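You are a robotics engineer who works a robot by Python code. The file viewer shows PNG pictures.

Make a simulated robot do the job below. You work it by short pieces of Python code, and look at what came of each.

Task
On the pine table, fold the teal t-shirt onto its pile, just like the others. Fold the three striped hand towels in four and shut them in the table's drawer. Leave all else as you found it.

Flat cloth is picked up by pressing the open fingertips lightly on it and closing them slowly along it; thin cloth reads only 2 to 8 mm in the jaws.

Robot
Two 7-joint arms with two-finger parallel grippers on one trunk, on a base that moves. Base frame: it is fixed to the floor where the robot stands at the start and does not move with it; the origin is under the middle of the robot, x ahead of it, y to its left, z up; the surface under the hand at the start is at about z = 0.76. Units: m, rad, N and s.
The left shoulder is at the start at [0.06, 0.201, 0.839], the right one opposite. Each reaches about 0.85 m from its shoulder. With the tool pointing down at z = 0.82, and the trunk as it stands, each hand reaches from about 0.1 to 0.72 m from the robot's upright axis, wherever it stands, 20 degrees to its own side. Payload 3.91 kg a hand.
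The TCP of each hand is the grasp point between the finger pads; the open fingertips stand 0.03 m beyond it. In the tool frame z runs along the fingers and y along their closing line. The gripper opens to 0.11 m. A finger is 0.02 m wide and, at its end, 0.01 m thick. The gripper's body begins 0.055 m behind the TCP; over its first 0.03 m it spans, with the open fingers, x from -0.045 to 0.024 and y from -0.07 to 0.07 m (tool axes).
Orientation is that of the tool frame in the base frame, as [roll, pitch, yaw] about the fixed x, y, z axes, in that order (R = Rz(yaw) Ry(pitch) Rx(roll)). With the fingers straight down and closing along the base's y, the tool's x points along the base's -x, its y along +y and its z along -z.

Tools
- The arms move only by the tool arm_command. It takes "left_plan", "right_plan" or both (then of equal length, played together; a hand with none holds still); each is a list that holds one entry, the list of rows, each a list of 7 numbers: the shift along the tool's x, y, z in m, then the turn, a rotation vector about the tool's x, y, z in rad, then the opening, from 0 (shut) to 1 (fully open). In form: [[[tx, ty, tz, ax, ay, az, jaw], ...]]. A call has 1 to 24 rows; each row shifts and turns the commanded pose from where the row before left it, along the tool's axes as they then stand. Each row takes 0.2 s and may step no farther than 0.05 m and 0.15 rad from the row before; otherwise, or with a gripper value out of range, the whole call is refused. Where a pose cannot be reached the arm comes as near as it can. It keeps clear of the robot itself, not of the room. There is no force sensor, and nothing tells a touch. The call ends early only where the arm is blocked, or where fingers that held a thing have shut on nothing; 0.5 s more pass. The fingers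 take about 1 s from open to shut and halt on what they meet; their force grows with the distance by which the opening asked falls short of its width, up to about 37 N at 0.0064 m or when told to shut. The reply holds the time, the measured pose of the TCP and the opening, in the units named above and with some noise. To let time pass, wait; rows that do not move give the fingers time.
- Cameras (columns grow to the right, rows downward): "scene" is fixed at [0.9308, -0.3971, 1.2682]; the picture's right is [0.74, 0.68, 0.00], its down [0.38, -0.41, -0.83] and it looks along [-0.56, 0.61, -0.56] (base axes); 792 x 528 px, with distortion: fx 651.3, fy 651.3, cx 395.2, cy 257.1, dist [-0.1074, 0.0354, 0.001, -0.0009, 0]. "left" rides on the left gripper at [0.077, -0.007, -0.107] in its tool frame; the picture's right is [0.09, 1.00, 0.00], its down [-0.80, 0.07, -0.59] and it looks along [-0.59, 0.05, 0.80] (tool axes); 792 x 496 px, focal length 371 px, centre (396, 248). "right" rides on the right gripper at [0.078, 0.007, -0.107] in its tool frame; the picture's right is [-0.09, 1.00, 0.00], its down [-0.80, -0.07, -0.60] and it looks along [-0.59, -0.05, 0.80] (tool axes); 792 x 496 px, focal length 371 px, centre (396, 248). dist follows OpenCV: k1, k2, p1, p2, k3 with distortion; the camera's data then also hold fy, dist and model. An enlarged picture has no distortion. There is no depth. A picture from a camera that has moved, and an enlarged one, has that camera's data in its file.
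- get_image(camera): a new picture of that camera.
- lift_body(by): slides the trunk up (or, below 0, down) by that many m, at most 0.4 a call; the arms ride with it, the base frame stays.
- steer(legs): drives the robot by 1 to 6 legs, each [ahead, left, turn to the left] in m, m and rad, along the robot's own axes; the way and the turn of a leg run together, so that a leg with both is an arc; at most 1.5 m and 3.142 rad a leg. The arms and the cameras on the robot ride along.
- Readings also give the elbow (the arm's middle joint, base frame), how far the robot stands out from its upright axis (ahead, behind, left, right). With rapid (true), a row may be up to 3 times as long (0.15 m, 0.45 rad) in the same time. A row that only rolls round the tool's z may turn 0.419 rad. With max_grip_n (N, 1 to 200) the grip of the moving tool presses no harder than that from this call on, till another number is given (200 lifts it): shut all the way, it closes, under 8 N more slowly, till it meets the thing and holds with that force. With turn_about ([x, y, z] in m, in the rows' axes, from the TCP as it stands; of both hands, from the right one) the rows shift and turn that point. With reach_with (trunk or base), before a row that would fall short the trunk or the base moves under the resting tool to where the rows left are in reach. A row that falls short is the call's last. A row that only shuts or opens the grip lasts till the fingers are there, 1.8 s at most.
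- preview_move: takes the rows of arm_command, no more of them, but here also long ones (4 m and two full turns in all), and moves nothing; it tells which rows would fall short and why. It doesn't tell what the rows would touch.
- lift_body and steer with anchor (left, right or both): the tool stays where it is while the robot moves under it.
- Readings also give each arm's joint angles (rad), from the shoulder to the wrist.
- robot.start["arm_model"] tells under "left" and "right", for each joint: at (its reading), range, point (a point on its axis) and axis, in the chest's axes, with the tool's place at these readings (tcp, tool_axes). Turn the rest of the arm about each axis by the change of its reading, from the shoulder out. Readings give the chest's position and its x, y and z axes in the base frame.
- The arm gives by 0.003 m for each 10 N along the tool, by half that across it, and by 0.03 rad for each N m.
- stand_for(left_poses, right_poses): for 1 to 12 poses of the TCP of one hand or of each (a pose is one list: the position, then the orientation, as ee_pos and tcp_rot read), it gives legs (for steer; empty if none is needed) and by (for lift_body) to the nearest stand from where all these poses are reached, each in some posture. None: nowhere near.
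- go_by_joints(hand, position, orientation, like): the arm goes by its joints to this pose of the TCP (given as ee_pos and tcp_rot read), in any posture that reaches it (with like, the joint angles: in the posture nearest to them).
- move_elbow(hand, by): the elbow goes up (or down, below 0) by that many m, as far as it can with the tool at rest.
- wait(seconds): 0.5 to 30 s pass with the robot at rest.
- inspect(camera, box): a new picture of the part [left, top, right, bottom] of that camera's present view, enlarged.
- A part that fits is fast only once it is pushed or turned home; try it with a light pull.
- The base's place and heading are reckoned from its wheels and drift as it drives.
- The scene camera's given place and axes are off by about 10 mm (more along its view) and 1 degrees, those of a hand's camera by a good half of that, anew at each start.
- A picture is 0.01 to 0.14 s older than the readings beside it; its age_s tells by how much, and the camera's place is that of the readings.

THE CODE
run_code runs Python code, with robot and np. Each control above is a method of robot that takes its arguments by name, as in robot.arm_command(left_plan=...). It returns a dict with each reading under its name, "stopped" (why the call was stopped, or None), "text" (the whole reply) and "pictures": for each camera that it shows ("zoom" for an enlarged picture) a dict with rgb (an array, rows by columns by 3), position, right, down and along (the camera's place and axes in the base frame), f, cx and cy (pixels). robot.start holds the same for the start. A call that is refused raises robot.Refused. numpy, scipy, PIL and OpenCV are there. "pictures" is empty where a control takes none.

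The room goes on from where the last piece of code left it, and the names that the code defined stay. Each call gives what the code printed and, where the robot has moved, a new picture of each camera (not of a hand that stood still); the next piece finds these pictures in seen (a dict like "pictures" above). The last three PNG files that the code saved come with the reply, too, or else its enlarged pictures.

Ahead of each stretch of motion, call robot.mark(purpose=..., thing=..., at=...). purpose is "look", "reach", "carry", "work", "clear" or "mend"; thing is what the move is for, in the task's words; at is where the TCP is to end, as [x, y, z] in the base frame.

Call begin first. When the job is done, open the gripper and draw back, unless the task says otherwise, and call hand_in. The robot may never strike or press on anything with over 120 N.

Request:
begin()

```text
The code runs in /workdir/runs/start0.
time: 0.0
left_ee_pos: [0.5038, 0.3163, 0.908]
left_tcp_rot: [3.142, 0.0, -3.142]
left_gripper_width: 0.11
left_joint angles: [-0.035, 0.398, -0.098, 1.22, -0.312, 1.508, -0.038]
left_elbow: [0.191, 0.304, 1.134]
right_ee_pos: [0.4229, -0.1402, 0.9458]
right_tcp_rot: [-3.142, -0.002, -3.142]
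right_gripper_width: 0.11
right_joint angles: [-0.368, 0.269, 0.075, 1.475, -0.335, 1.555, 0.475]
right_elbow: [0.143, -0.283, 1.157]
trunk travel left (down, up): [-0.283, 0.307]
robot x, y, heading: [-0.0024, -0.0015, -0.003]
stands out: [0.55, 0.29, 0.39, 0.36]
chest position: [0.0015, 0.0003, 0.8392]
chest axes: [[1.0, 0.0, -0.0018], [0.0, 1.0, -0.0003], [0.0018, 0.0003, 1.0]]
at 0 s; pictures: scene, right, left
```

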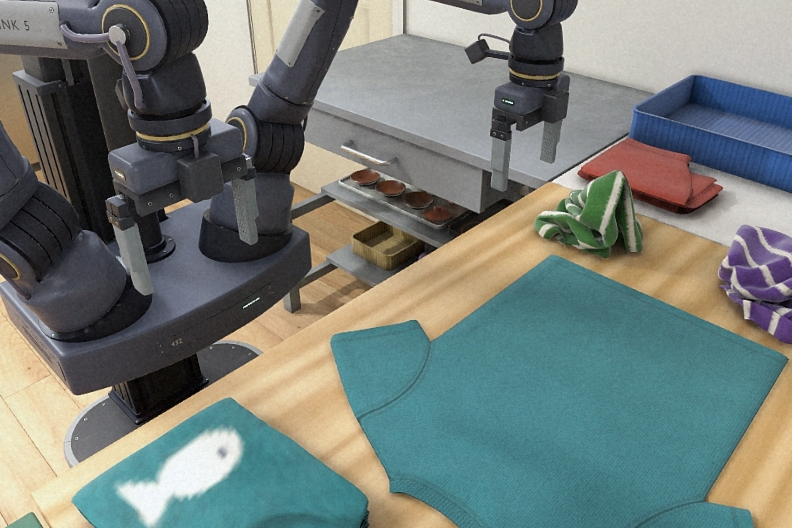

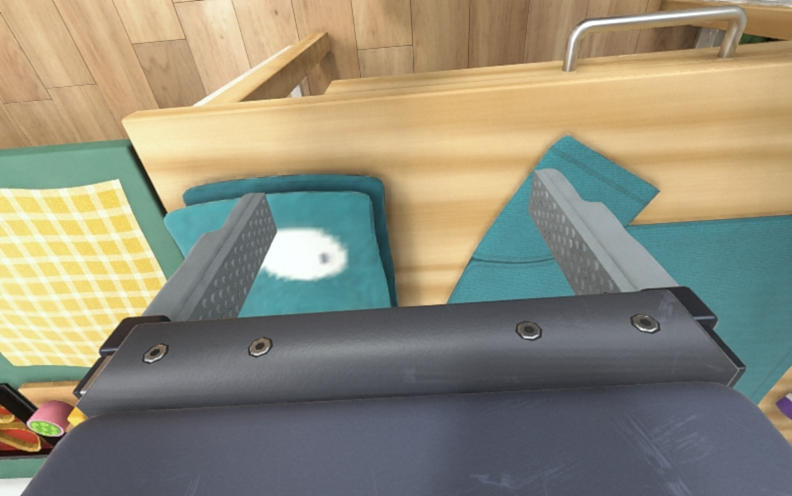

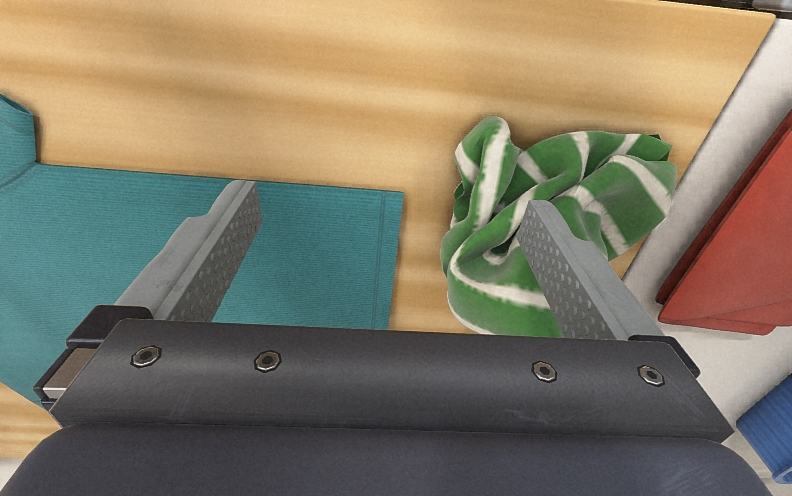

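```python
import numpy as np, json
from PIL import Image
s=robot.start
for k,v in s.items():
    if k not in('pictures','text'): print(k, v)
for c,p in s['pictures'].items():
    print(c,{k:(v if k!='rgb' else v.shape) for k,v in p.items()})
    Image.fromarray(p['rgb']).resize((p['rgb'].shape[1]*2,p['rgb'].shape[0]*2),Image.LANCZOS).save(f'start_{c}.png')
```

```text
stopped None
time 0.0
left_ee_pos [0.5038, 0.3163, 0.908]
left_tcp_rot [3.142, 0.0, -3.142]
left_gripper_width 0.11
left_joint angles [-0.035, 0.398, -0.098, 1.22, -0.312, 1.508, -0.038]
left_elbow [0.191, 0.304, 1.134]
right_ee_pos [0.4229, -0.1402, 0.9458]
right_tcp_rot [-3.142, -0.002, -3.142]
right_gripper_width 0.11
right_joint angles [-0.368, 0.269, 0.075, 1.475, -0.335, 1.555, 0.475]
right_elbow [0.143, -0.283, 1.157]
trunk travel left (down, up) [-0.283, 0.307]
robot x, y, heading [-0.0024, -0.0015, -0.003]
stands out [0.55, 0.29, 0.39, 0.36]
chest position [0.0015, 0.0003, 0.8392]
chest axes [[1.0, 0.0, -0.0018], [0.0, 1.0, -0.0003], [0.0018, 0.0003, 1.0]]
arm_model {'left': {'at': [-0.03456, 0.39759, -0.09791, 1.22016, -0.31206, 1.50744, -0.03875], 'range': [[-2.25147, 2.25147], [-1.46608, 2.05949], [-2.56563, 2.56563], [0.03491, 2.6529], [-2.86234, 2.86234], [-2.00713, 2.00713], [-3.00197, 3.00197]], 'point': [[0.0588, 0.146, -0.1508], [0.0585, 0.2011, 0.0004], [0.0976, 0.2319, 0.0888], [0.1888, 0.3037, 0.295], [0.2883, 0.3075, 0.2889], [0.5, 0.3157, 0.2761], [0.5002, 0.3157, 0.2061]], 'axis': [[-0.0017, 0.3426, 0.9395], [0.0351, 0.9389, -0.3423], [-0.3854, -0.3033, -0.8715], [-0.0553, 0.9503, -0.3063], [-0.9974, -0.0385, 0.0604], [-0.0386, 0.9993, 0.0001], [-0.003, -0.0002, 1.0]], 'slides': [False, False, False, False, False, False, False], 'tcp': [0.5006, 0.3157, 0.0711], 'tool_axes': [[-1.0,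 0.0001, -0.003], [0.0001, 1.0, 0.0002], [0.003, 0.0002, -1.0]]}, 'right': {'at': [-0.36826, 0.26791, 0.0754, 1.4755, -0.33563, 1.55474, 0.47456], 'range': [[-2.25147, 2.25147], [-1.46608, 2.05949], [-2.56563, 2.56563], [0.03491, 2.6529], [-2.86234, 2.86234], [-2.00713, 2.00713], [-3.00197, 3.00197]], 'point': [[0.0588, -0.1464, -0.1509], [0.0585, -0.2017, 0.0003], [0.0834, -0.2262, 0.0955], [0.1414, -0.2833, 0.3176], [0.2302, -0.2377, 0.3162], [0.419, -0.1408, 0.3133], [0.4192, -0.1408, 0.2433]], 'axis': [[0.0017, 0.3432, -0.9393], [-0.3605, 0.8763, 0.3196], [0.2453, -0.2415, 0.9389], [-0.4273, 0.8424, 0.3283], [0.8896, 0.4566, -0.0138], [-0.4566, 0.8897, -0.0011], [0.0026, 0.0001, -1.0]], 'slides': [False, False, False, False, False, False, False], 'tcp': [0.4195, -0.1408, 0.1083], 'tool_axes': [[-1.0, 0.0003, -0.0026], [0.0003, 1.0, 0.0001], [0.0026, 0.0001, -1.0]]}}
scene {'position': array([ 0.9308, -0.3971,  1.2682]), 'right': array([0.7362, 0.6768, 0.    ]), 'down': array([ 0.3806, -0.4141, -0.8268]), 'along': array([-0.5596,  0.6087, -0.5624]), 'f': 651.3, 'cx': 395.2, 'cy': 257.1, 'fy': 651.3, 'dist': array([-0.1074,  0.0354,  0.001 , -0.0009,  0.    ]), 'model': 'radial', 'age_s': 0.043, 'rgb': (528, 792, 3)}
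right {'position': array([ 0.3462, -0.1331,  1.0532]), 'right': array([0.0878, 0.9961, 0.001 ]), 'down': array([ 0.8021, -0.0713,  0.5931]), 'along': array([ 0.5909, -0.0513, -0.8052]), 'f': 371.3, 'cx': 396.0, 'cy': 248.0, 'age_s': 0.045, 'rgb': (496, 792, 3)}
left {'position': array([0.426 , 0.3092, 1.0152]), 'right': array([-0.0886,  0.996 ,  0.0013]), 'down': array([0.8018, 0.0705, 0.5935]), 'along': array([ 0.5911,  0.0537, -0.8048]), 'f': 371.3, 'cx': 396.0, 'cy': 248.0, 'age_s': 0.025, 'rgb': (496, 792, 3)}
at 0 s; pictures: start_scene.png, start_right.png, start_left.png
```

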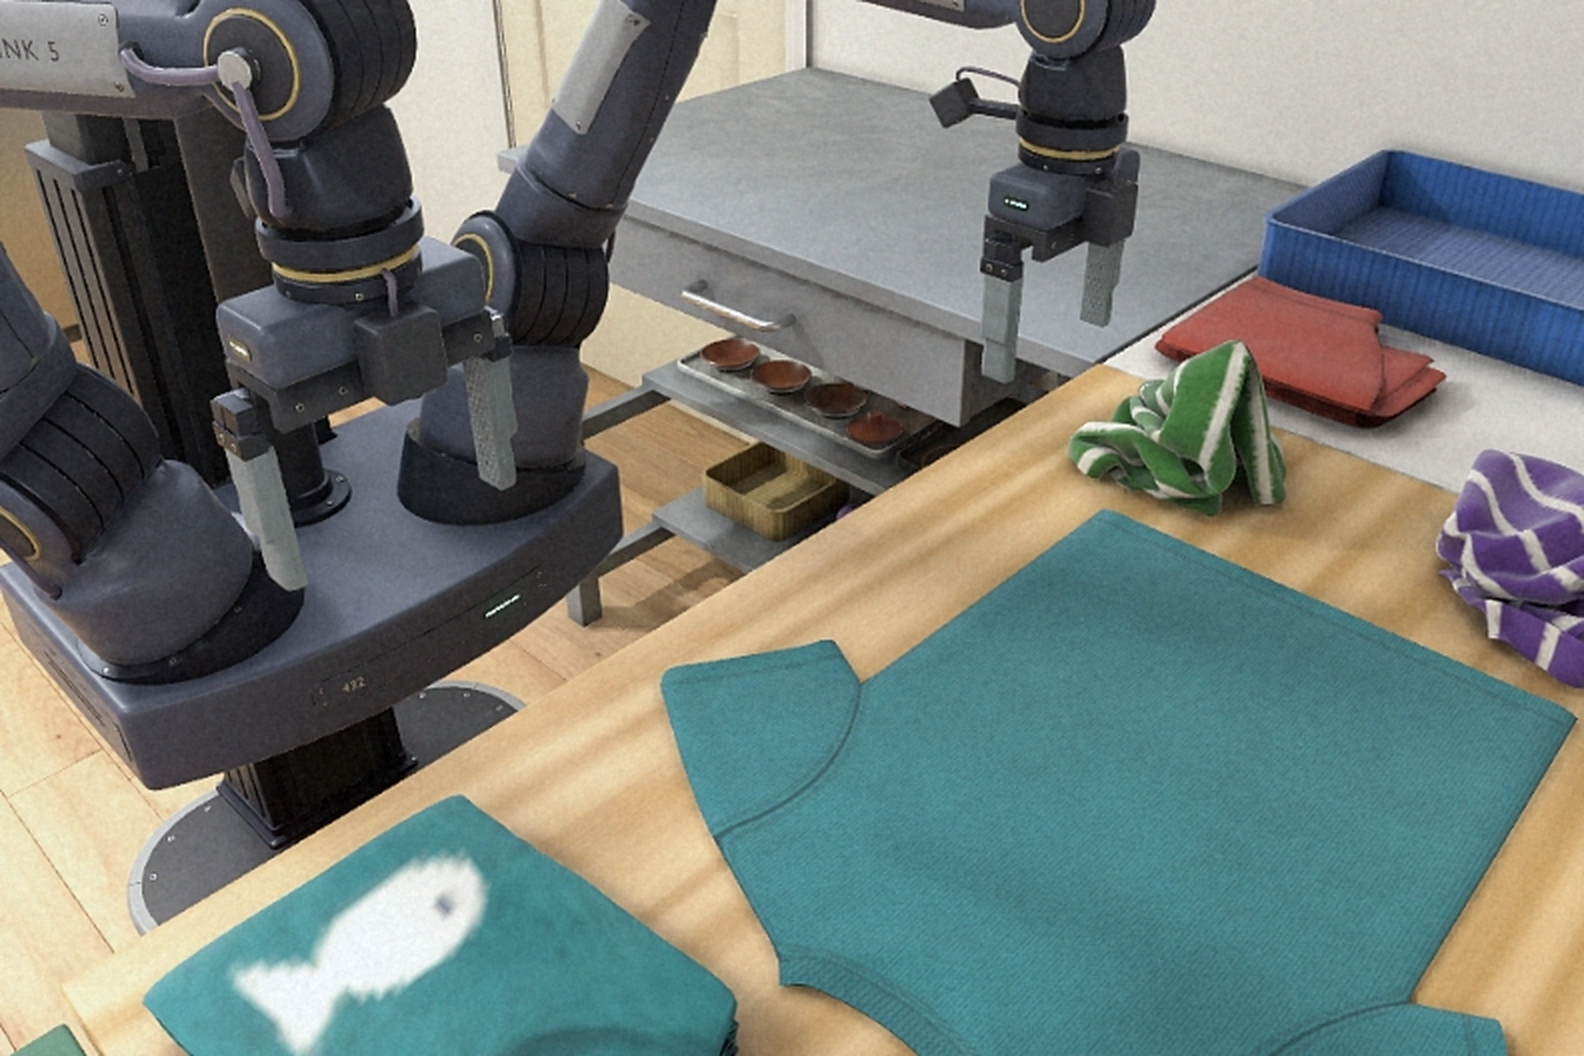

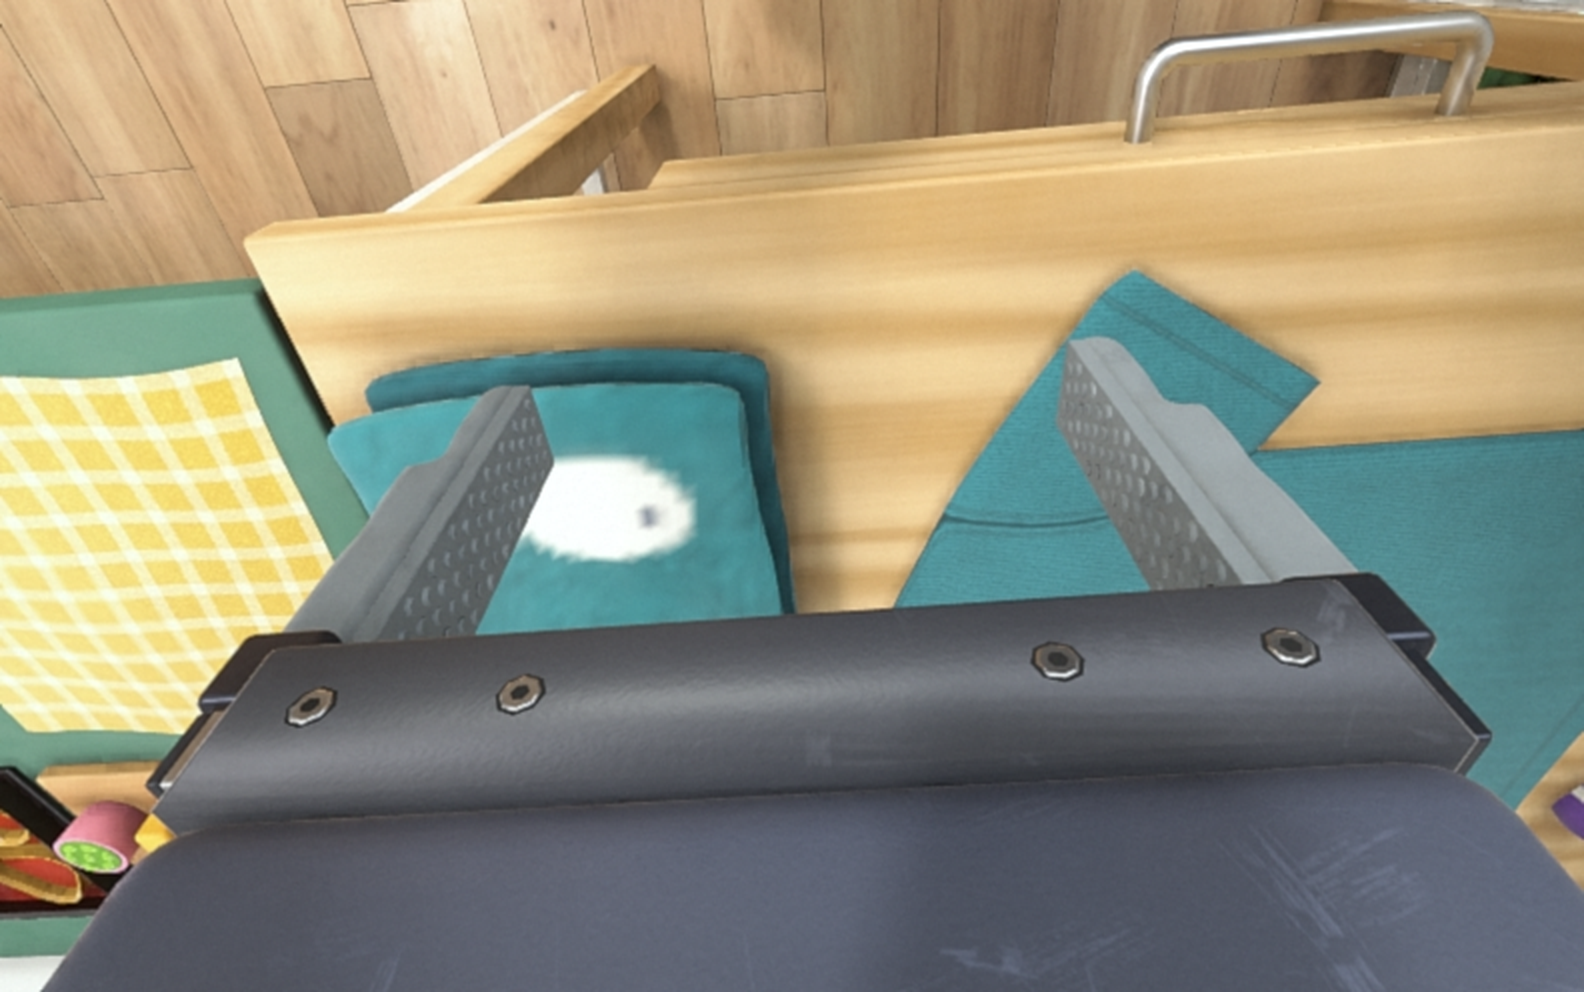

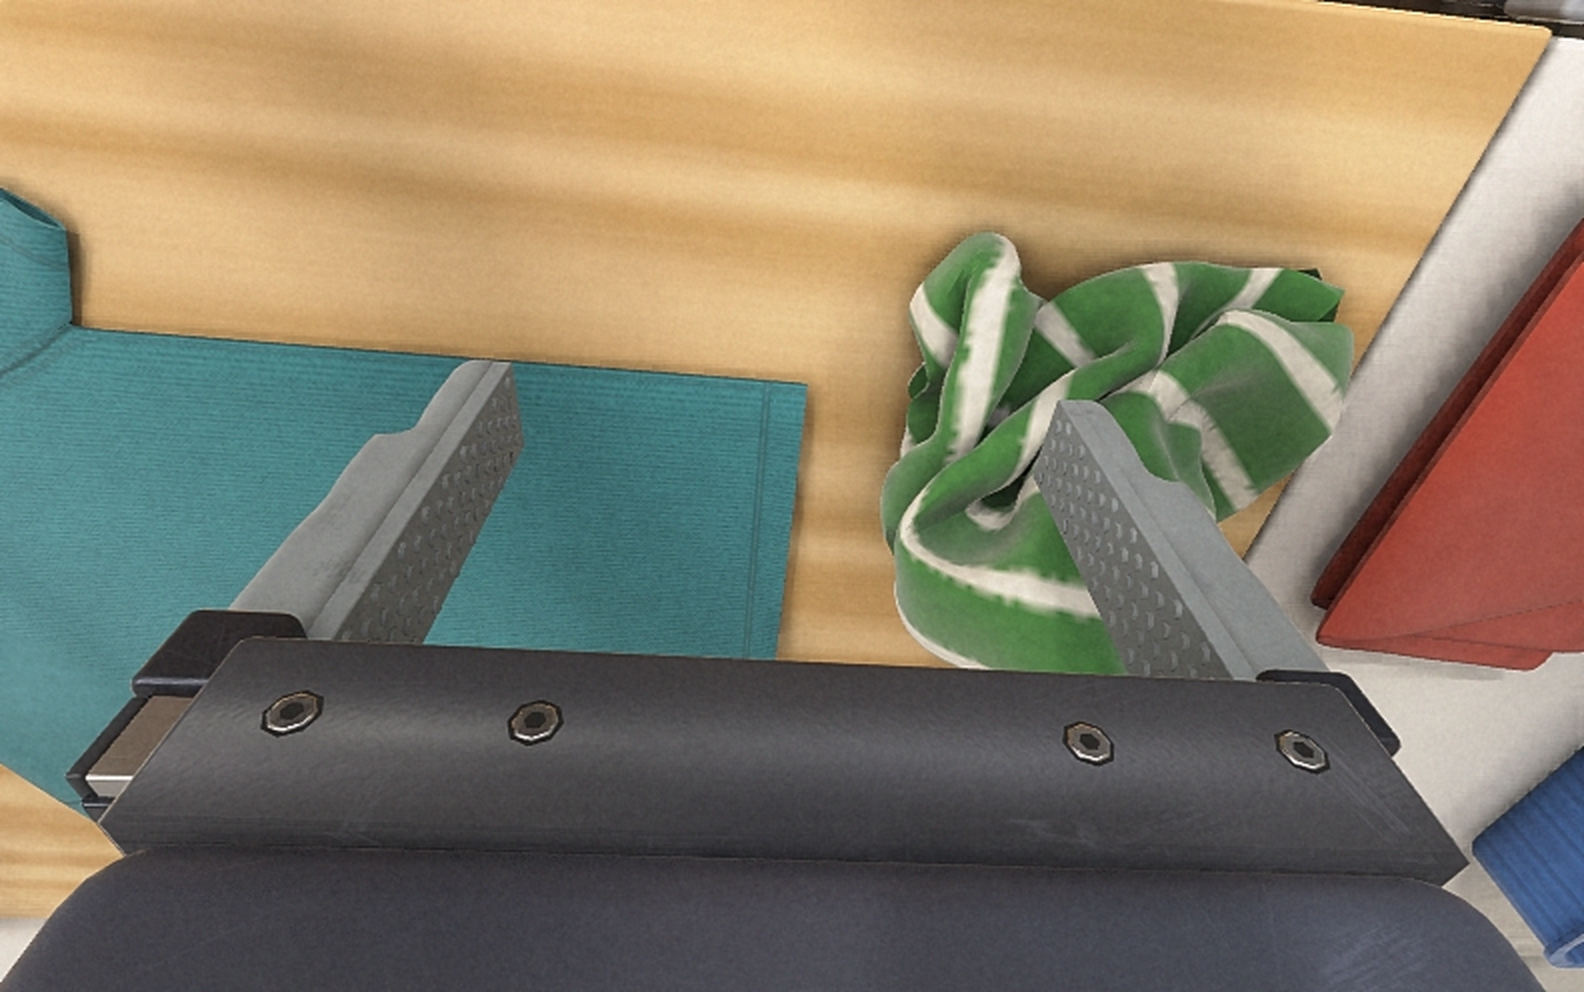

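```python
import cv2
from scipy.spatial.transform import Rotation as Rot
def proj(p,P):
    P=np.asarray(P,float); d=P-np.asarray(p['position'])
    x=d@np.asarray(p['right']); y=d@np.asarray(p['down']); z=d@np.asarray(p['along'])
    z=np.where(z<1e-3,np.nan,z)
    x=x/z;y=y/z
    if 'dist' in p and p['dist'] is not None:
        k1,k2,p1,p2,k3=p['dist']; r2=x*x+y*y
        f=1+k1*r2+k2*r2**2+k3*r2**3
        x,y=x*f+2*p1*x*y+p2*(r2+2*x*x), y*f+p1*(r2+2*y*y)+2*p2*x*y
    return np.stack([p['cx']+p['f']*x,p['cy']+p.get('fy',p['f'])*y],-1)
def ray(p,uv):
    u,v=uv
    x=(u-p['cx'])/p['f'];y=(v-p['cy'])/p.get('fy',p['f'])
    if 'dist' in p and p['dist'] is not None:
        x,y=cv2.undistortPoints(np.array([[[x,y]]],float),np.eye(3),np.asarray(p['dist'],float))[0,0]
    d=x*np.asarray(p['right'])+y*np.asarray(p['down'])+np.asarray(p['along'])
    return np.asarray(p['position'],float),d/np.linalg.norm(d)
def hit(p,uv,z=0.76):
    o,d=ray(p,uv); return o+d*(z-o[2])/d[2]
def tri(*obs):
    A=np.zeros((3,3));b=np.zeros(3);rs=[]
    for p,uv in obs:
        o,d=ray(p,uv);M=np.eye(3)-np.outer(d,d);A+=M;b+=M@o;rs.append((o,M))
    X=np.linalg.solve(A,b)
    return X,[round(float(np.linalg.norm(M@(X-o))),4) for o,M in rs]
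def ortho(p,z=0.76,xr=(0.25,1.1),yr=(-0.55,0.65),res=0.001,grid=0.05,fn=None):
    xs=np.arange(xr[1],xr[0],-res);ys=np.arange(yr[1],yr[0],-res)
    X,Y=np.meshgrid(xs,ys,indexing='ij')
    uv=proj(p,np.stack([X,Y,np.full_like(X,z)],-1)).astype(np.float32)
    uv=np.nan_to_num(uv,nan=-10)
    im=cv2.remap(p['rgb'],uv[...,0],uv[...,1],cv2.INTER_CUBIC)
    if grid:
        ov=im.copy()
        for x in np.arange(np.ceil(xr[0]/grid)*grid,xr[1],grid):
            r=int(round((xr[1]-x)/res)); cv2.line(ov,(0,r),(im.shape[1],r),(255,255,255),1)
        for y in np.arange(np.ceil(yr[0]/grid)*grid,yr[1],grid):
            c=int(round((yr[1]-y)/res)); cv2.line(ov,(c,0),(c,im.shape[0]),(255,255,255),1)
        im=cv2.addWeighted(im,0.7,ov,0.3,0)
        for x in np.arange(np.ceil(xr[0]/grid)*grid,xr[1],grid):
            r=int(round((xr[1]-x)/res)); cv2.putText(im,f'{x:.2f}',(2,r-2),0,0.4,(255,0,0),1,cv2.LINE_AA)
        for y in np.arange(np.ceil(yr[0]/grid)*grid,yr[1],grid):
            c=int(round((yr[1]-y)/res)); cv2.putText(im,f'{y:.2f}',(c+2,12),0,0.4,(255,0,0),1,cv2.LINE_AA)
    if fn: Image.fromarray(im).save(fn)
    return im
np.set_printoptions(precision=4,suppress=True)
P0=s['pictures']
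for c in P0: ortho(P0[c],fn=f'o_{c}.png')
print(tri((P0['scene'],(552.5,255)),(P0['left'],(403.5,192))))
print(tri((P0['scene'],(415.5,320)),(P0['right'],(659.5,191))))
print(tri((P0['scene'],(331.5,335)),(P0['right'],(568,135))))
print(tri((P0['scene'],(430,342)),(P0['right'],(627,227)),(P0['left'],(36,162))))
print(tri((P0['scene'],(551,182)),(P0['left'],(775,16))))
print(tri((P0['scene'],(32,494)),(P0['right'],(123,120))))
print(tri((P0['scene'],(223,452)),(P0['right'],(324,258))))
```

```text
(array([0.5708, 0.3297, 0.7416]), [0.0018, 0.0018])
(array([0.5242, 0.0873, 0.7483]), [0.0052, 0.0052])
(array([ 0.466 , -0.0021,  0.7446]), [0.0041, 0.0041])
(array([0.5614, 0.062 , 0.7555]), [0.0083, 0.008, 0.0063])
(array([0.4266, 0.5711, 0.7168]), [0.0011, 0.0011])
(array([ 0.4236, -0.3637,  0.7434]), [0.002, 0.002])
(array([ 0.5491, -0.2175,  0.784 ]), [0.0004, 0.0004])
at 0 s; pictures: o_scene.png, o_right.png, o_left.png
```

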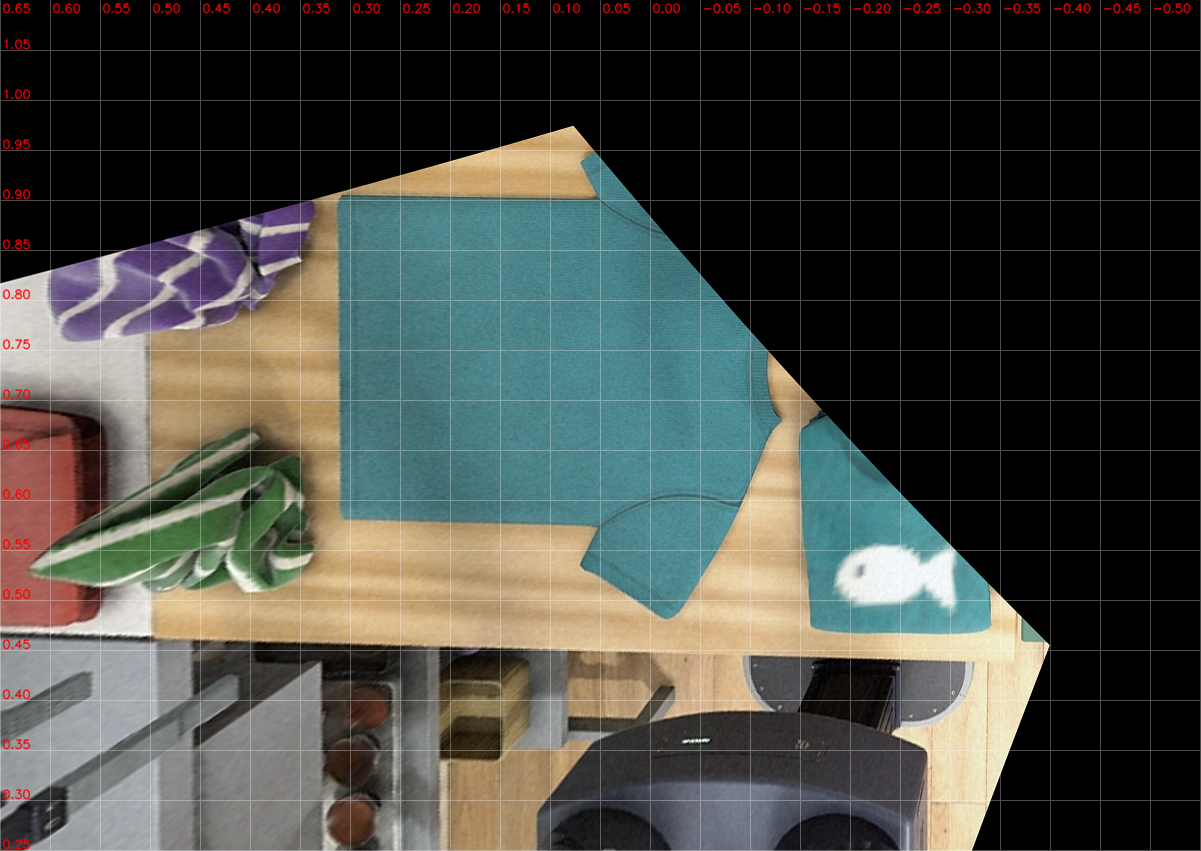

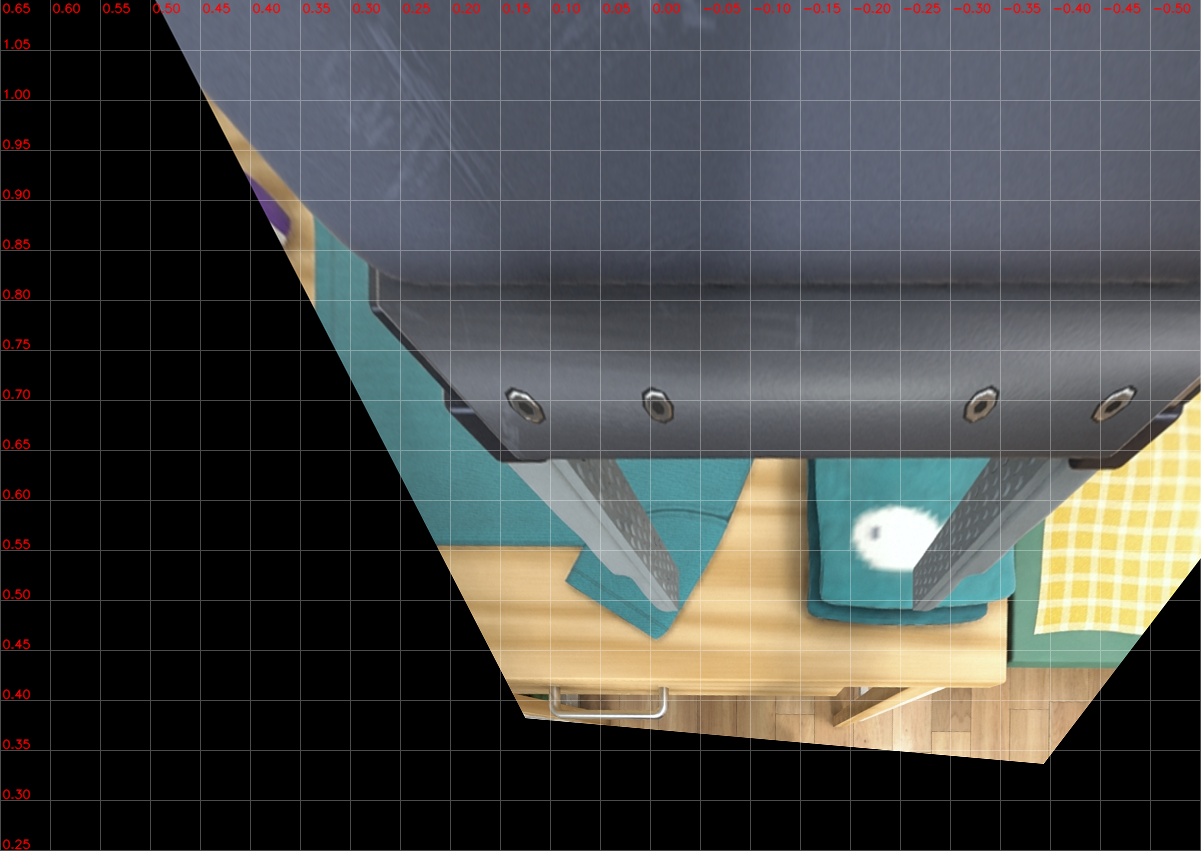

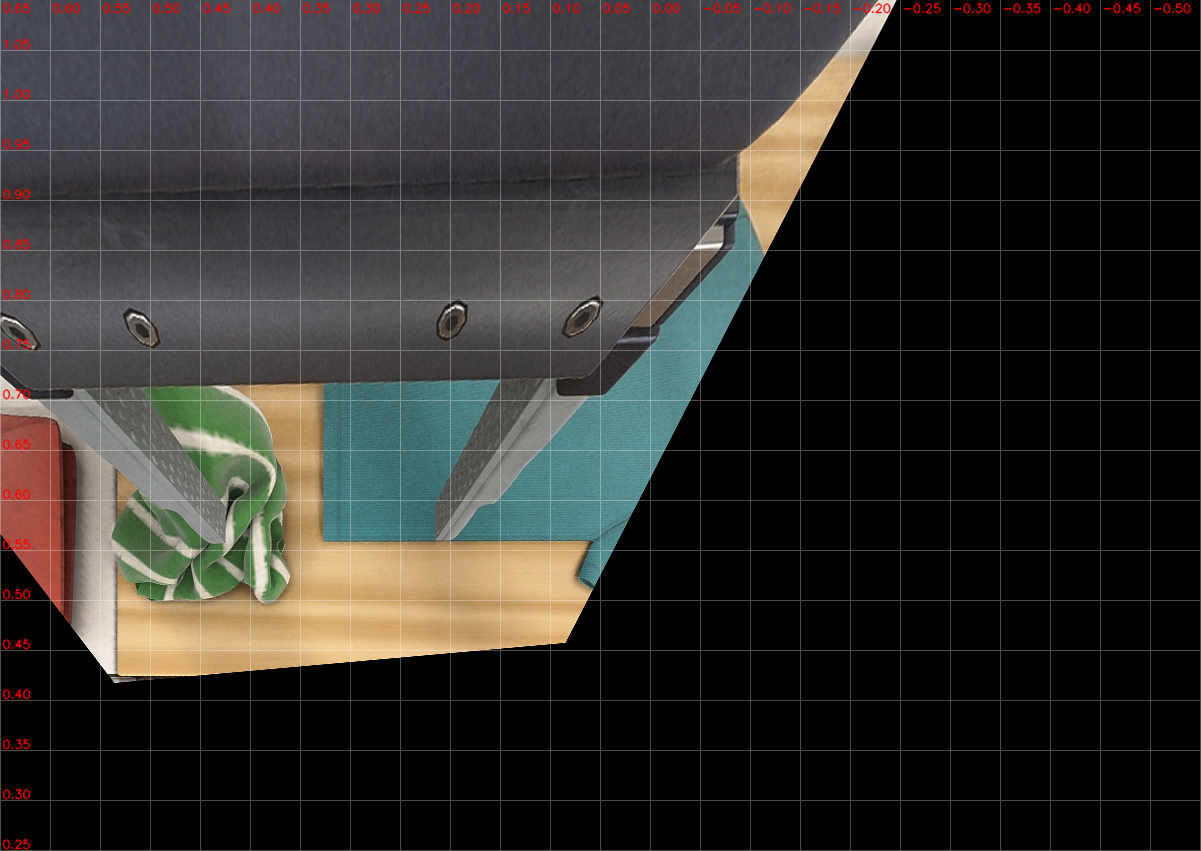

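```python
def zoom(cam,box,fn):
    r=robot.inspect(camera=cam,box=box); p=r['pictures']['zoom']; Image.fromarray(p['rgb']).save(fn); return p
Z1=zoom('scene',[50,370,400,528],'z1.png')
Z2=zoom('right',[140,150,420,330],'z2.png')
Z3=zoom('scene',[510,140,792,360],'z3.png')
print({k:(v if k!='rgb' else v.shape) for k,v in Z1.items()})
```

```text
{'position': array([ 0.9308, -0.3971,  1.2682]), 'right': array([0.7362, 0.6768, 0.    ]), 'down': array([ 0.3806, -0.4141, -0.8268]), 'along': array([-0.5596,  0.6087, -0.5624]), 'f': 1412.2, 'cx': 781.1, 'cy': -98.3, 'age_s': 0.043, 'rgb': (524, 792, 3)}
at 0 s; pictures: z1.png, z2.png, z3.png
```

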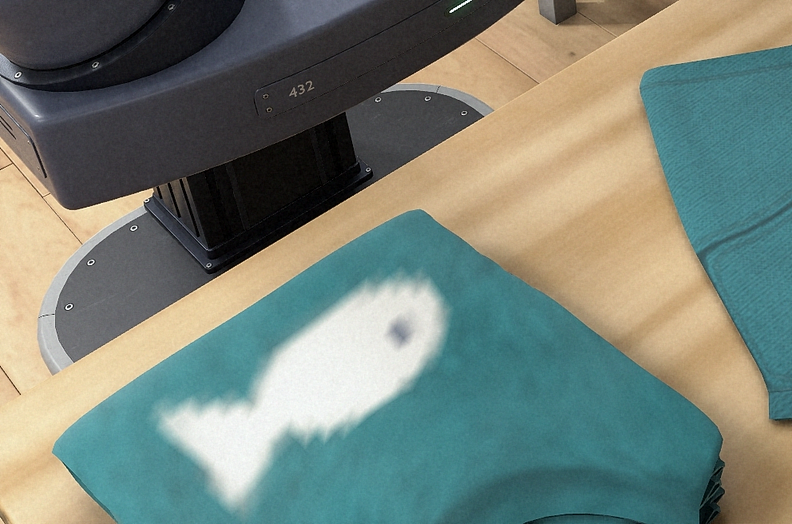

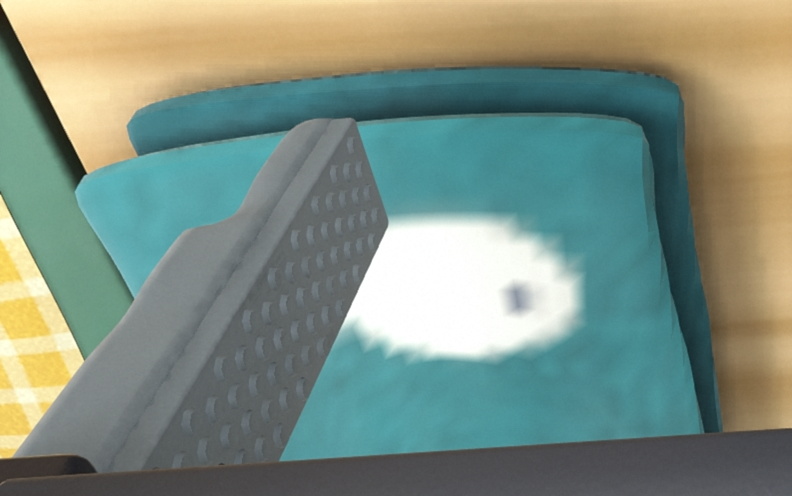

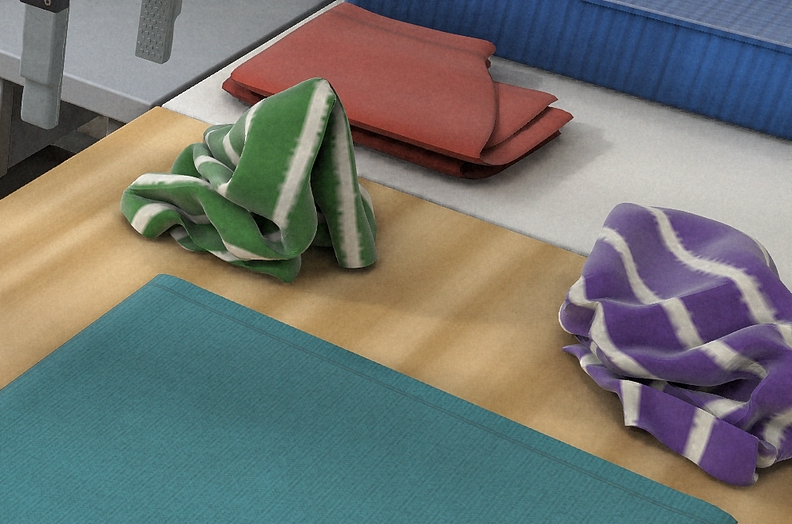

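```python
AM=s['arm_model']
def fk(hand,q,allp=False):
    m=AM[hand];T=np.eye(4);pts=[];axs=[]
    for i in range(7):
        a=np.array(m['axis'][i]);a/=np.linalg.norm(a);p=np.array(m['point'][i])
        pts.append(T[:3,:3]@p+T[:3,3]);axs.append(T[:3,:3]@a)
        R=Rot.from_rotvec(a*(q[i]-m['at'][i])).as_matrix()
        Ti=np.eye(4);Ti[:3,:3]=R;Ti[:3,3]=p-R@p;T=T@Ti
    pos=T[:3,:3]@np.array(m['tcp'])+T[:3,3];R=T[:3,:3]@np.array(m['tool_axes']).T
    return (pos,R,np.array(pts),np.array(axs)) if allp else (pos,R)
def ik(hand,pos,R,q0,it=80):
    q=np.array(q0,float);rg=np.array(AM[hand]['range'])
    for _ in range(it):
        p,Rc,pts,axs=fk(hand,q,True)
        e=np.r_[pos-p,0.3*Rot.from_matrix(R@Rc.T).as_rotvec()]
        if np.linalg.norm(e)<2e-4:break
        J=np.vstack([np.cross(axs,p-pts).T,0.3*axs.T])
        dq=J.T@np.linalg.solve(J@J.T+1e-3*np.eye(6),e)
        dq*=min(1,0.3/np.abs(dq).max())
        q=np.clip(q+dq,rg[:,0]+0.03,rg[:,1]-0.03)
    return q,np.linalg.norm(e)
RD=np.diag([-1.,1,-1])
def Rz(a):return Rot.from_euler('z',a,degrees=True).as_matrix()
def ori(yaw=0,tilt=0,tdir=0):
    # fingers down, yawed; then leaned by tilt so that the fingers point toward heading tdir
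    ax=Rz(tdir)@np.array([0,-1.,0])
    return Rot.from_rotvec(ax*np.radians(tilt)).as_matrix()@Rz(yaw)@RD
print(ori(0,30,0)[:,2])
ST={k:v for k,v in s.items()}
def pose(h): return np.array(ST[h+'_ee_pos']),Rot.from_euler('xyz',ST[h+'_tcp_rot']).as_matrix()
for dz in(0,0.1,0.2,0.3,-0.1):
  out=[]
  for tilt in (0,15,30,45,60):
    best=0
    q=AM['right']['at']
    for x in np.arange(0.5,1.0,0.01):
        q,e=ik('right',np.array([x,-0.15,0.79-0.839-dz]),ori(0,tilt,0),q)
        if e<1e-3: best=x
        else:break
    out.append(round(best,2))
  print(dz,out)
print([m for m in dir(robot) if not m.startswith('_')])
```

```text
[ 0.5    0.    -0.866]
0 [np.float64(0.68), np.float64(0.74), np.float64(0.79), np.float64(0.84), np.float64(0.86)]
0.1 [np.float64(0.7), np.float64(0.75), np.float64(0.8), np.float64(0.83), np.float64(0.87)]
0.2 [np.float64(0.7), np.float64(0.75), np.float64(0.8), np.float64(0.84), 0]
0.3 [np.float64(0.69), np.float64(0.74), np.float64(0.78), np.float64(0.81), np.float64(0.83)]
-0.1 [np.float64(0.65), np.float64(0.7), np.float64(0.76), np.float64(0.82), np.float64(0.86)]
['Refused', 'start']
at 0 s; pictures: none, as the robot has not moved
```

```python
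Z=zoom('scene',[0,200,330,470],'z1.png')
Z2=zoom('right',[520,0,792,170],'z2.png')
sc=P0['scene']
for z in (0.72,0.7,0.68,0.66,0.64):
    print(z,hit(sc,(67,357),z),hit(sc,(310,238),z),hit(sc,(251,304),z-0.03))
for z in (0.45,0.4,0.35,0.3,0.25):
    print(z,[hit(sc,uv,z)[:2] for uv in[(64,440),(72,465),(262,352),(230,341),(140,423),(208,381),(109,394)]])
```

```text
0.72 [ 0.2335 -0.2442  0.72  ] [0.251  0.1451 0.72  ] [0.2841 0.0008 0.69  ]
0.7 [ 0.2081 -0.2386  0.7   ] [0.2262 0.1649 0.7   ] [0.2618 0.0145 0.67  ]
0.68 [ 0.1826 -0.233   0.68  ] [0.2014 0.1846 0.68  ] [0.2394 0.0283 0.65  ]
0.66 [ 0.1572 -0.2275  0.66  ] [0.1766 0.2044 0.66  ] [0.217  0.0421 0.63  ]
0.64 [ 0.1318 -0.2219  0.64  ] [0.1518 0.2242 0.64  ] [0.1947 0.0558 0.61  ]
0.45 [array([ 0.078 , -0.2613]), array([ 0.1355, -0.2748]), array([0.1465, 0.0922]), array([0.0775, 0.0696]), array([ 0.1359, -0.1549]), array([ 0.1365, -0.0202]), array([ 0.0366, -0.159 ])]
0.4 [array([ 0.0259, -0.253 ]), array([ 0.0869, -0.2673]), array([0.0985, 0.1221]), array([0.0254, 0.0981]), array([ 0.0874, -0.1401]), array([0.0879, 0.0028]), array([-0.018 , -0.1445])]
0.35 [array([-0.0262, -0.2447]), array([ 0.0383, -0.2598]), array([0.0506, 0.152 ]), array([-0.0267,  0.1266]), array([ 0.0388, -0.1253]), array([0.0394, 0.0258]), array([-0.0727, -0.1299])]
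0.3 [array([-0.0783, -0.2364]), array([-0.0103, -0.2524]), array([0.0027, 0.1819]), array([-0.0789,  0.1552]), array([-0.0098, -0.1104]), array([-0.0092,  0.0489]), array([-0.1273, -0.1154])]
0.25 [array([-0.1304, -0.2281]), array([-0.0589, -0.2449]), array([-0.0453,  0.2118]), array([-0.131 ,  0.1837]), array([-0.0584, -0.0956]), array([-0.0577,  0.0719]), array([-0.1819, -0.1008])]
at 0 s; pictures: z1.png, z2.png
```

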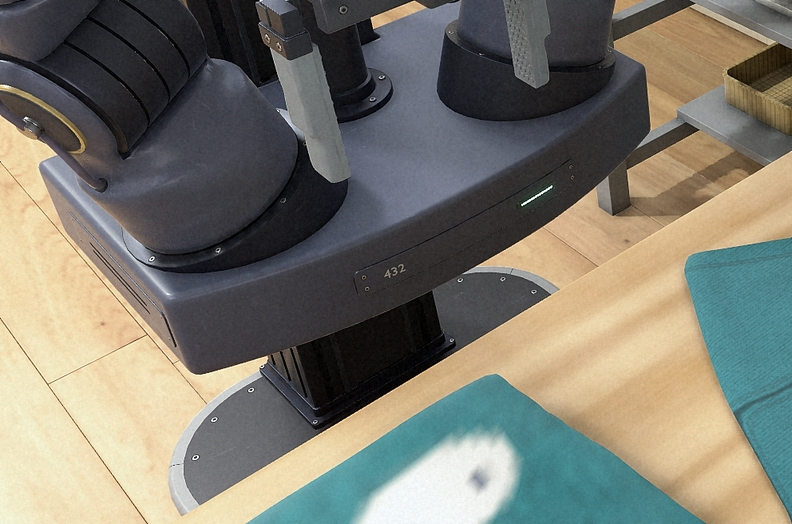

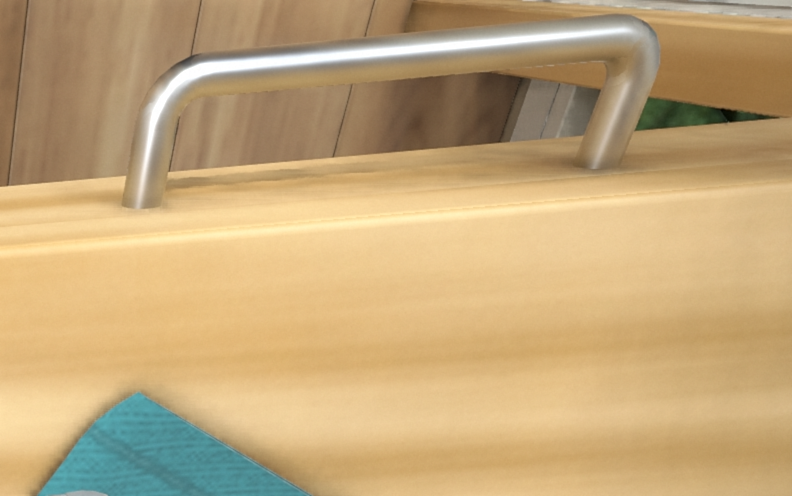

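```python
def upd(r,pr=True):
    global ST
    for k,v in r.items():
        if k not in('pictures','text'): ST[k]=v
    if pr: print('t',r.get('time'),'stop',r.get('stopped'),'| L',r.get('left_ee_pos'),r.get('left_gripper_width'),'| R',r.get('right_ee_pos'),r.get('right_gripper_width'))
    return r
robot.mark(purpose='reach',thing='teal t-shirt',at=[0.55,-0.04,1.145])
r=upd(robot.lift_body(by=0.2))
PA={c:robot.get_image(camera=c)['pictures'][c] for c in('left','right')}
r=upd(robot.steer(legs=[[0.14,0.10,0]]))
print(r['text'])
```

```text
t 3.0 stop None | L [0.5037, 0.3167, 1.1076] 0.11 | R [0.4234, -0.14, 1.1448] 0.11
t 4.8 stop None | L [0.6384, 0.4184, 1.1072] 0.11 | R [0.5585, -0.0379, 1.145] 0.11
time: 4.8
left_ee_pos: [0.6384, 0.4184, 1.1072]
left_tcp_rot: [-3.14, -0.003, -3.14]
left_gripper_width: 0.11
left_joint angles: [-0.033, 0.4, -0.096, 1.22, -0.312, 1.508, -0.038]
left_elbow: [0.325, 0.405, 1.333]
right_ee_pos: [0.5585, -0.0379, 1.145]
right_tcp_rot: [-3.14, -0.003, -3.14]
right_gripper_width: 0.11
right_joint angles: [-0.374, 0.271, 0.07, 1.475, -0.333, 1.553, 0.473]
right_elbow: [0.279, -0.181, 1.357]
trunk travel left (down, up): [-0.483, 0.107]
robot x, y, heading: [0.133, 0.1011, 0.003]
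stands out: [0.55, 0.29, 0.39, 0.36]
chest position: [0.1365, 0.1016, 1.0392]
chest axes: [[1.0, 0.0017, -0.0022], [-0.0017, 1.0, -0.0005], [0.0022, 0.0005, 1.0]]
at 5 s; pictures: scene, right, left
```

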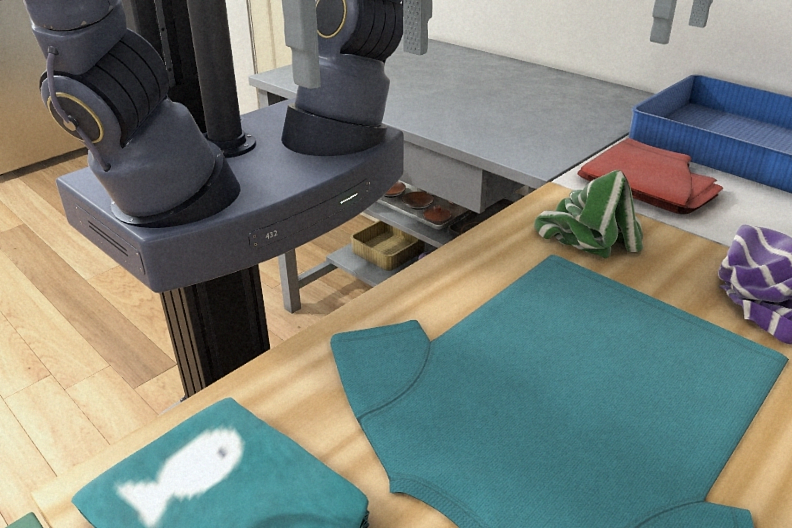

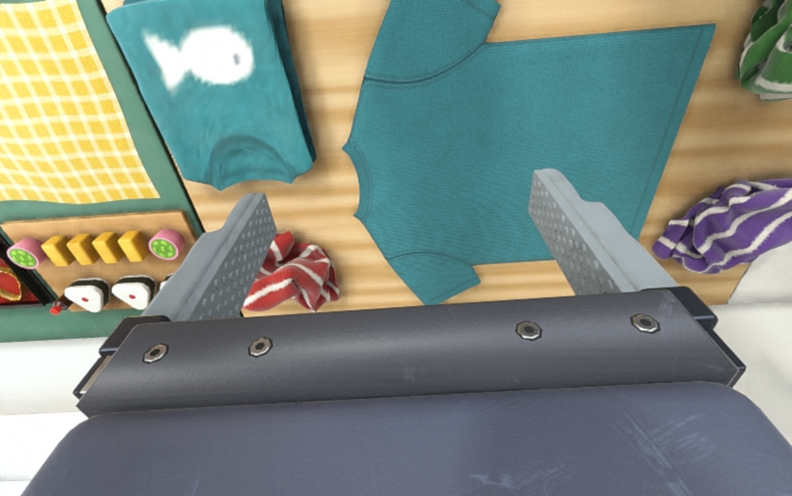

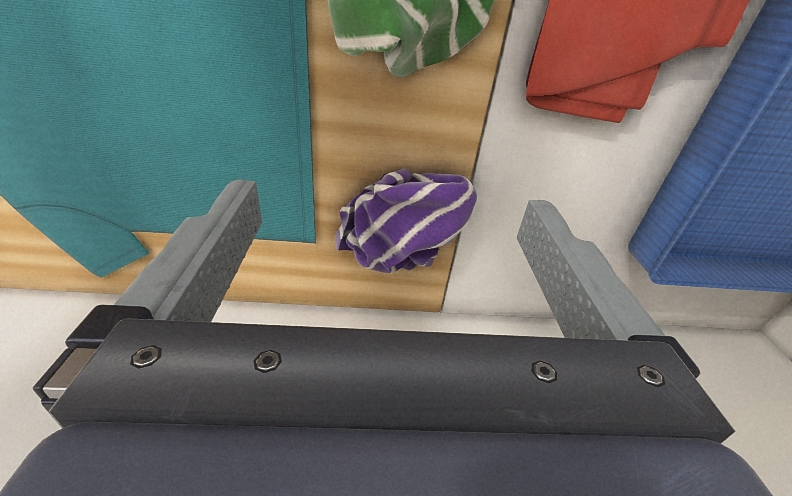

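```python
PB=dict(seen)
ZP=zoom('right',[90,0,400,200],'z1.png')
ortho(PB['right'],xr=(0.35,1.15),fn='o_right.png');ortho(PB['left'],xr=(0.35,1.15),fn='o_left.png')
for c in('left','right'):print(PB[c]['position'],PB[c]['along'])
```

```text
[0.5609 0.4114 1.2145] [ 0.5892  0.0539 -0.8062]
[ 0.4822 -0.031   1.2524] [ 0.5893 -0.0506 -0.8063]
at 5 s; pictures: z1.png, o_right.png, o_left.png
```

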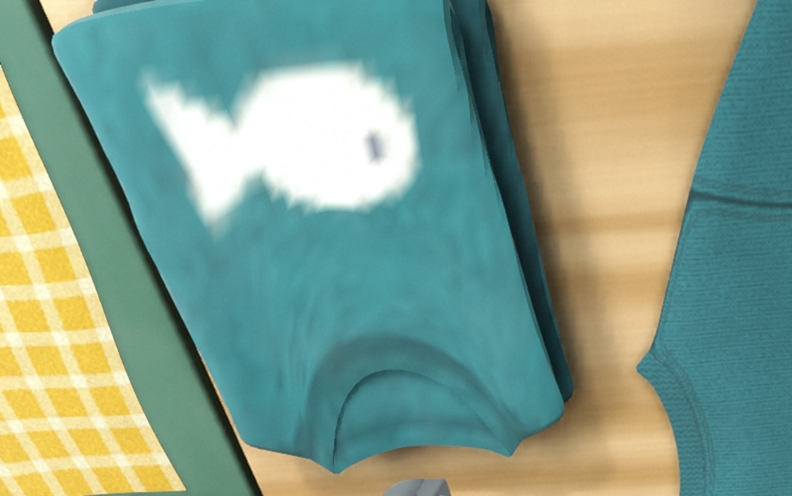

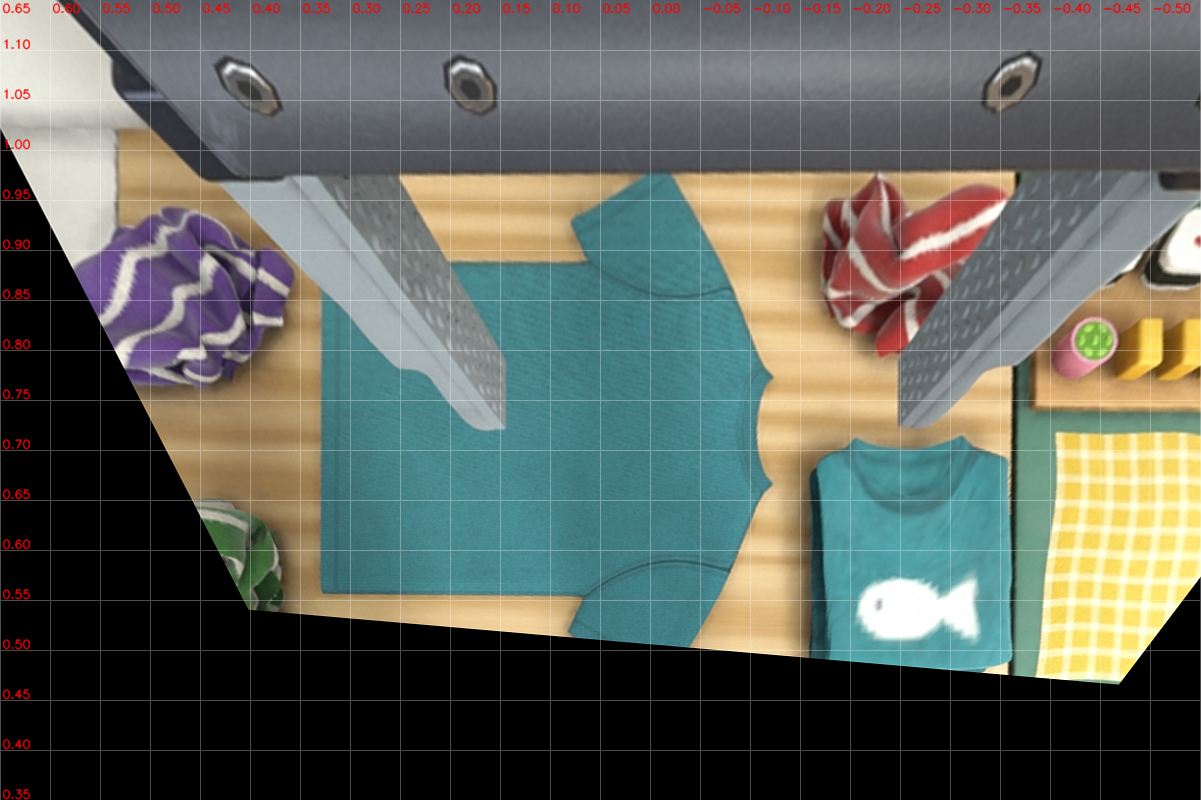

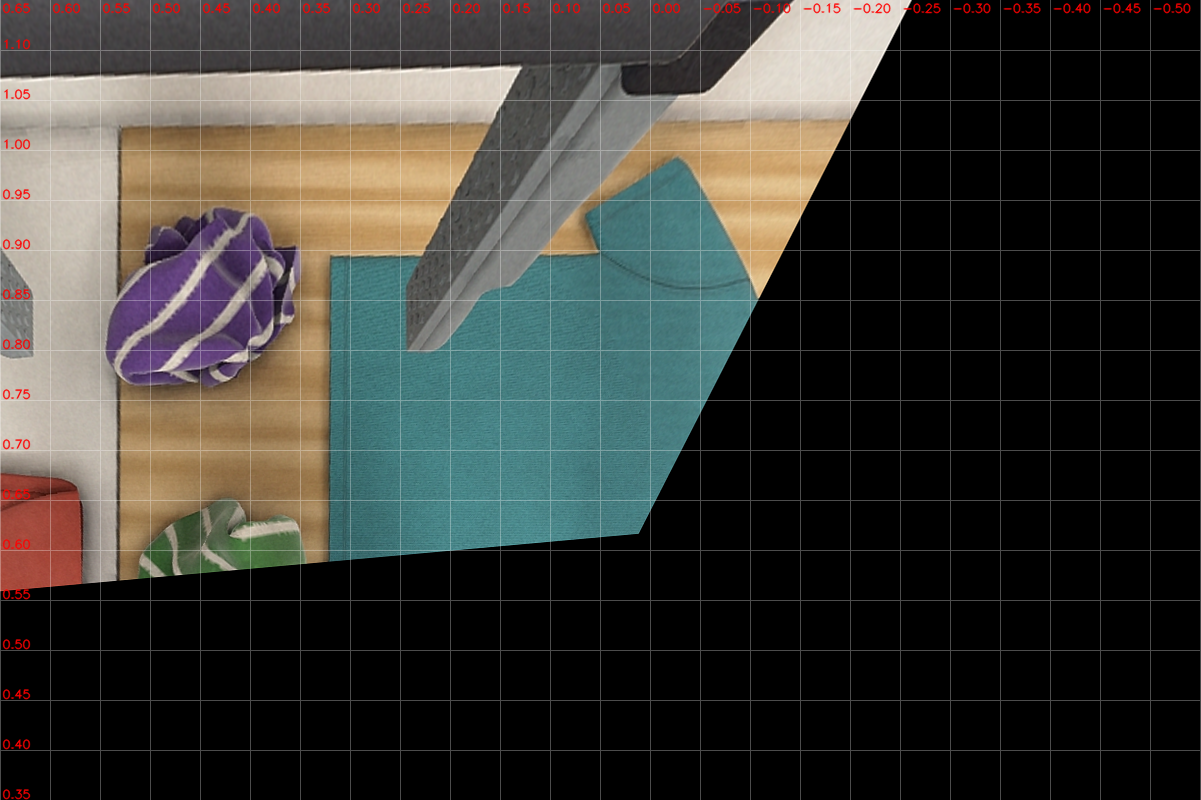

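```python
def show(p,fn,k=2,box=None,grid=None):
    im=p['rgb'] if isinstance(p,dict) else p
    x0,y0=0,0
    if box: x0,y0=box[0],box[1]; im=im[box[1]:box[3],box[0]:box[2]]
    im=cv2.resize(im,None,fx=k,fy=k,interpolation=cv2.INTER_CUBIC)
    if grid:
        for u in range(int(np.ceil(x0/grid)*grid),x0+im.shape[1]//k,grid):
            c=int((u-x0+0.5)*k);cv2.line(im,(c,0),(c,8),(255,0,0),1);cv2.putText(im,str(u),(c+2,18),0,0.4,(255,0,0),1,cv2.LINE_AA)
        for v in range(int(np.ceil(y0/grid)*grid),y0+im.shape[0]//k,grid):
            c=int((v-y0+0.5)*k);cv2.line(im,(0,c),(8,c),(255,0,0),1);cv2.putText(im,str(v),(10,c+4),0,0.4,(255,0,0),1,cv2.LINE_AA)
    Image.fromarray(im).save(fn)
show(PA['left'],'a.png');show(PA['right'],'b.png');show(PB['right'],'c.png')
```

```text
at 5 s; pictures: a.png, b.png, c.png
```

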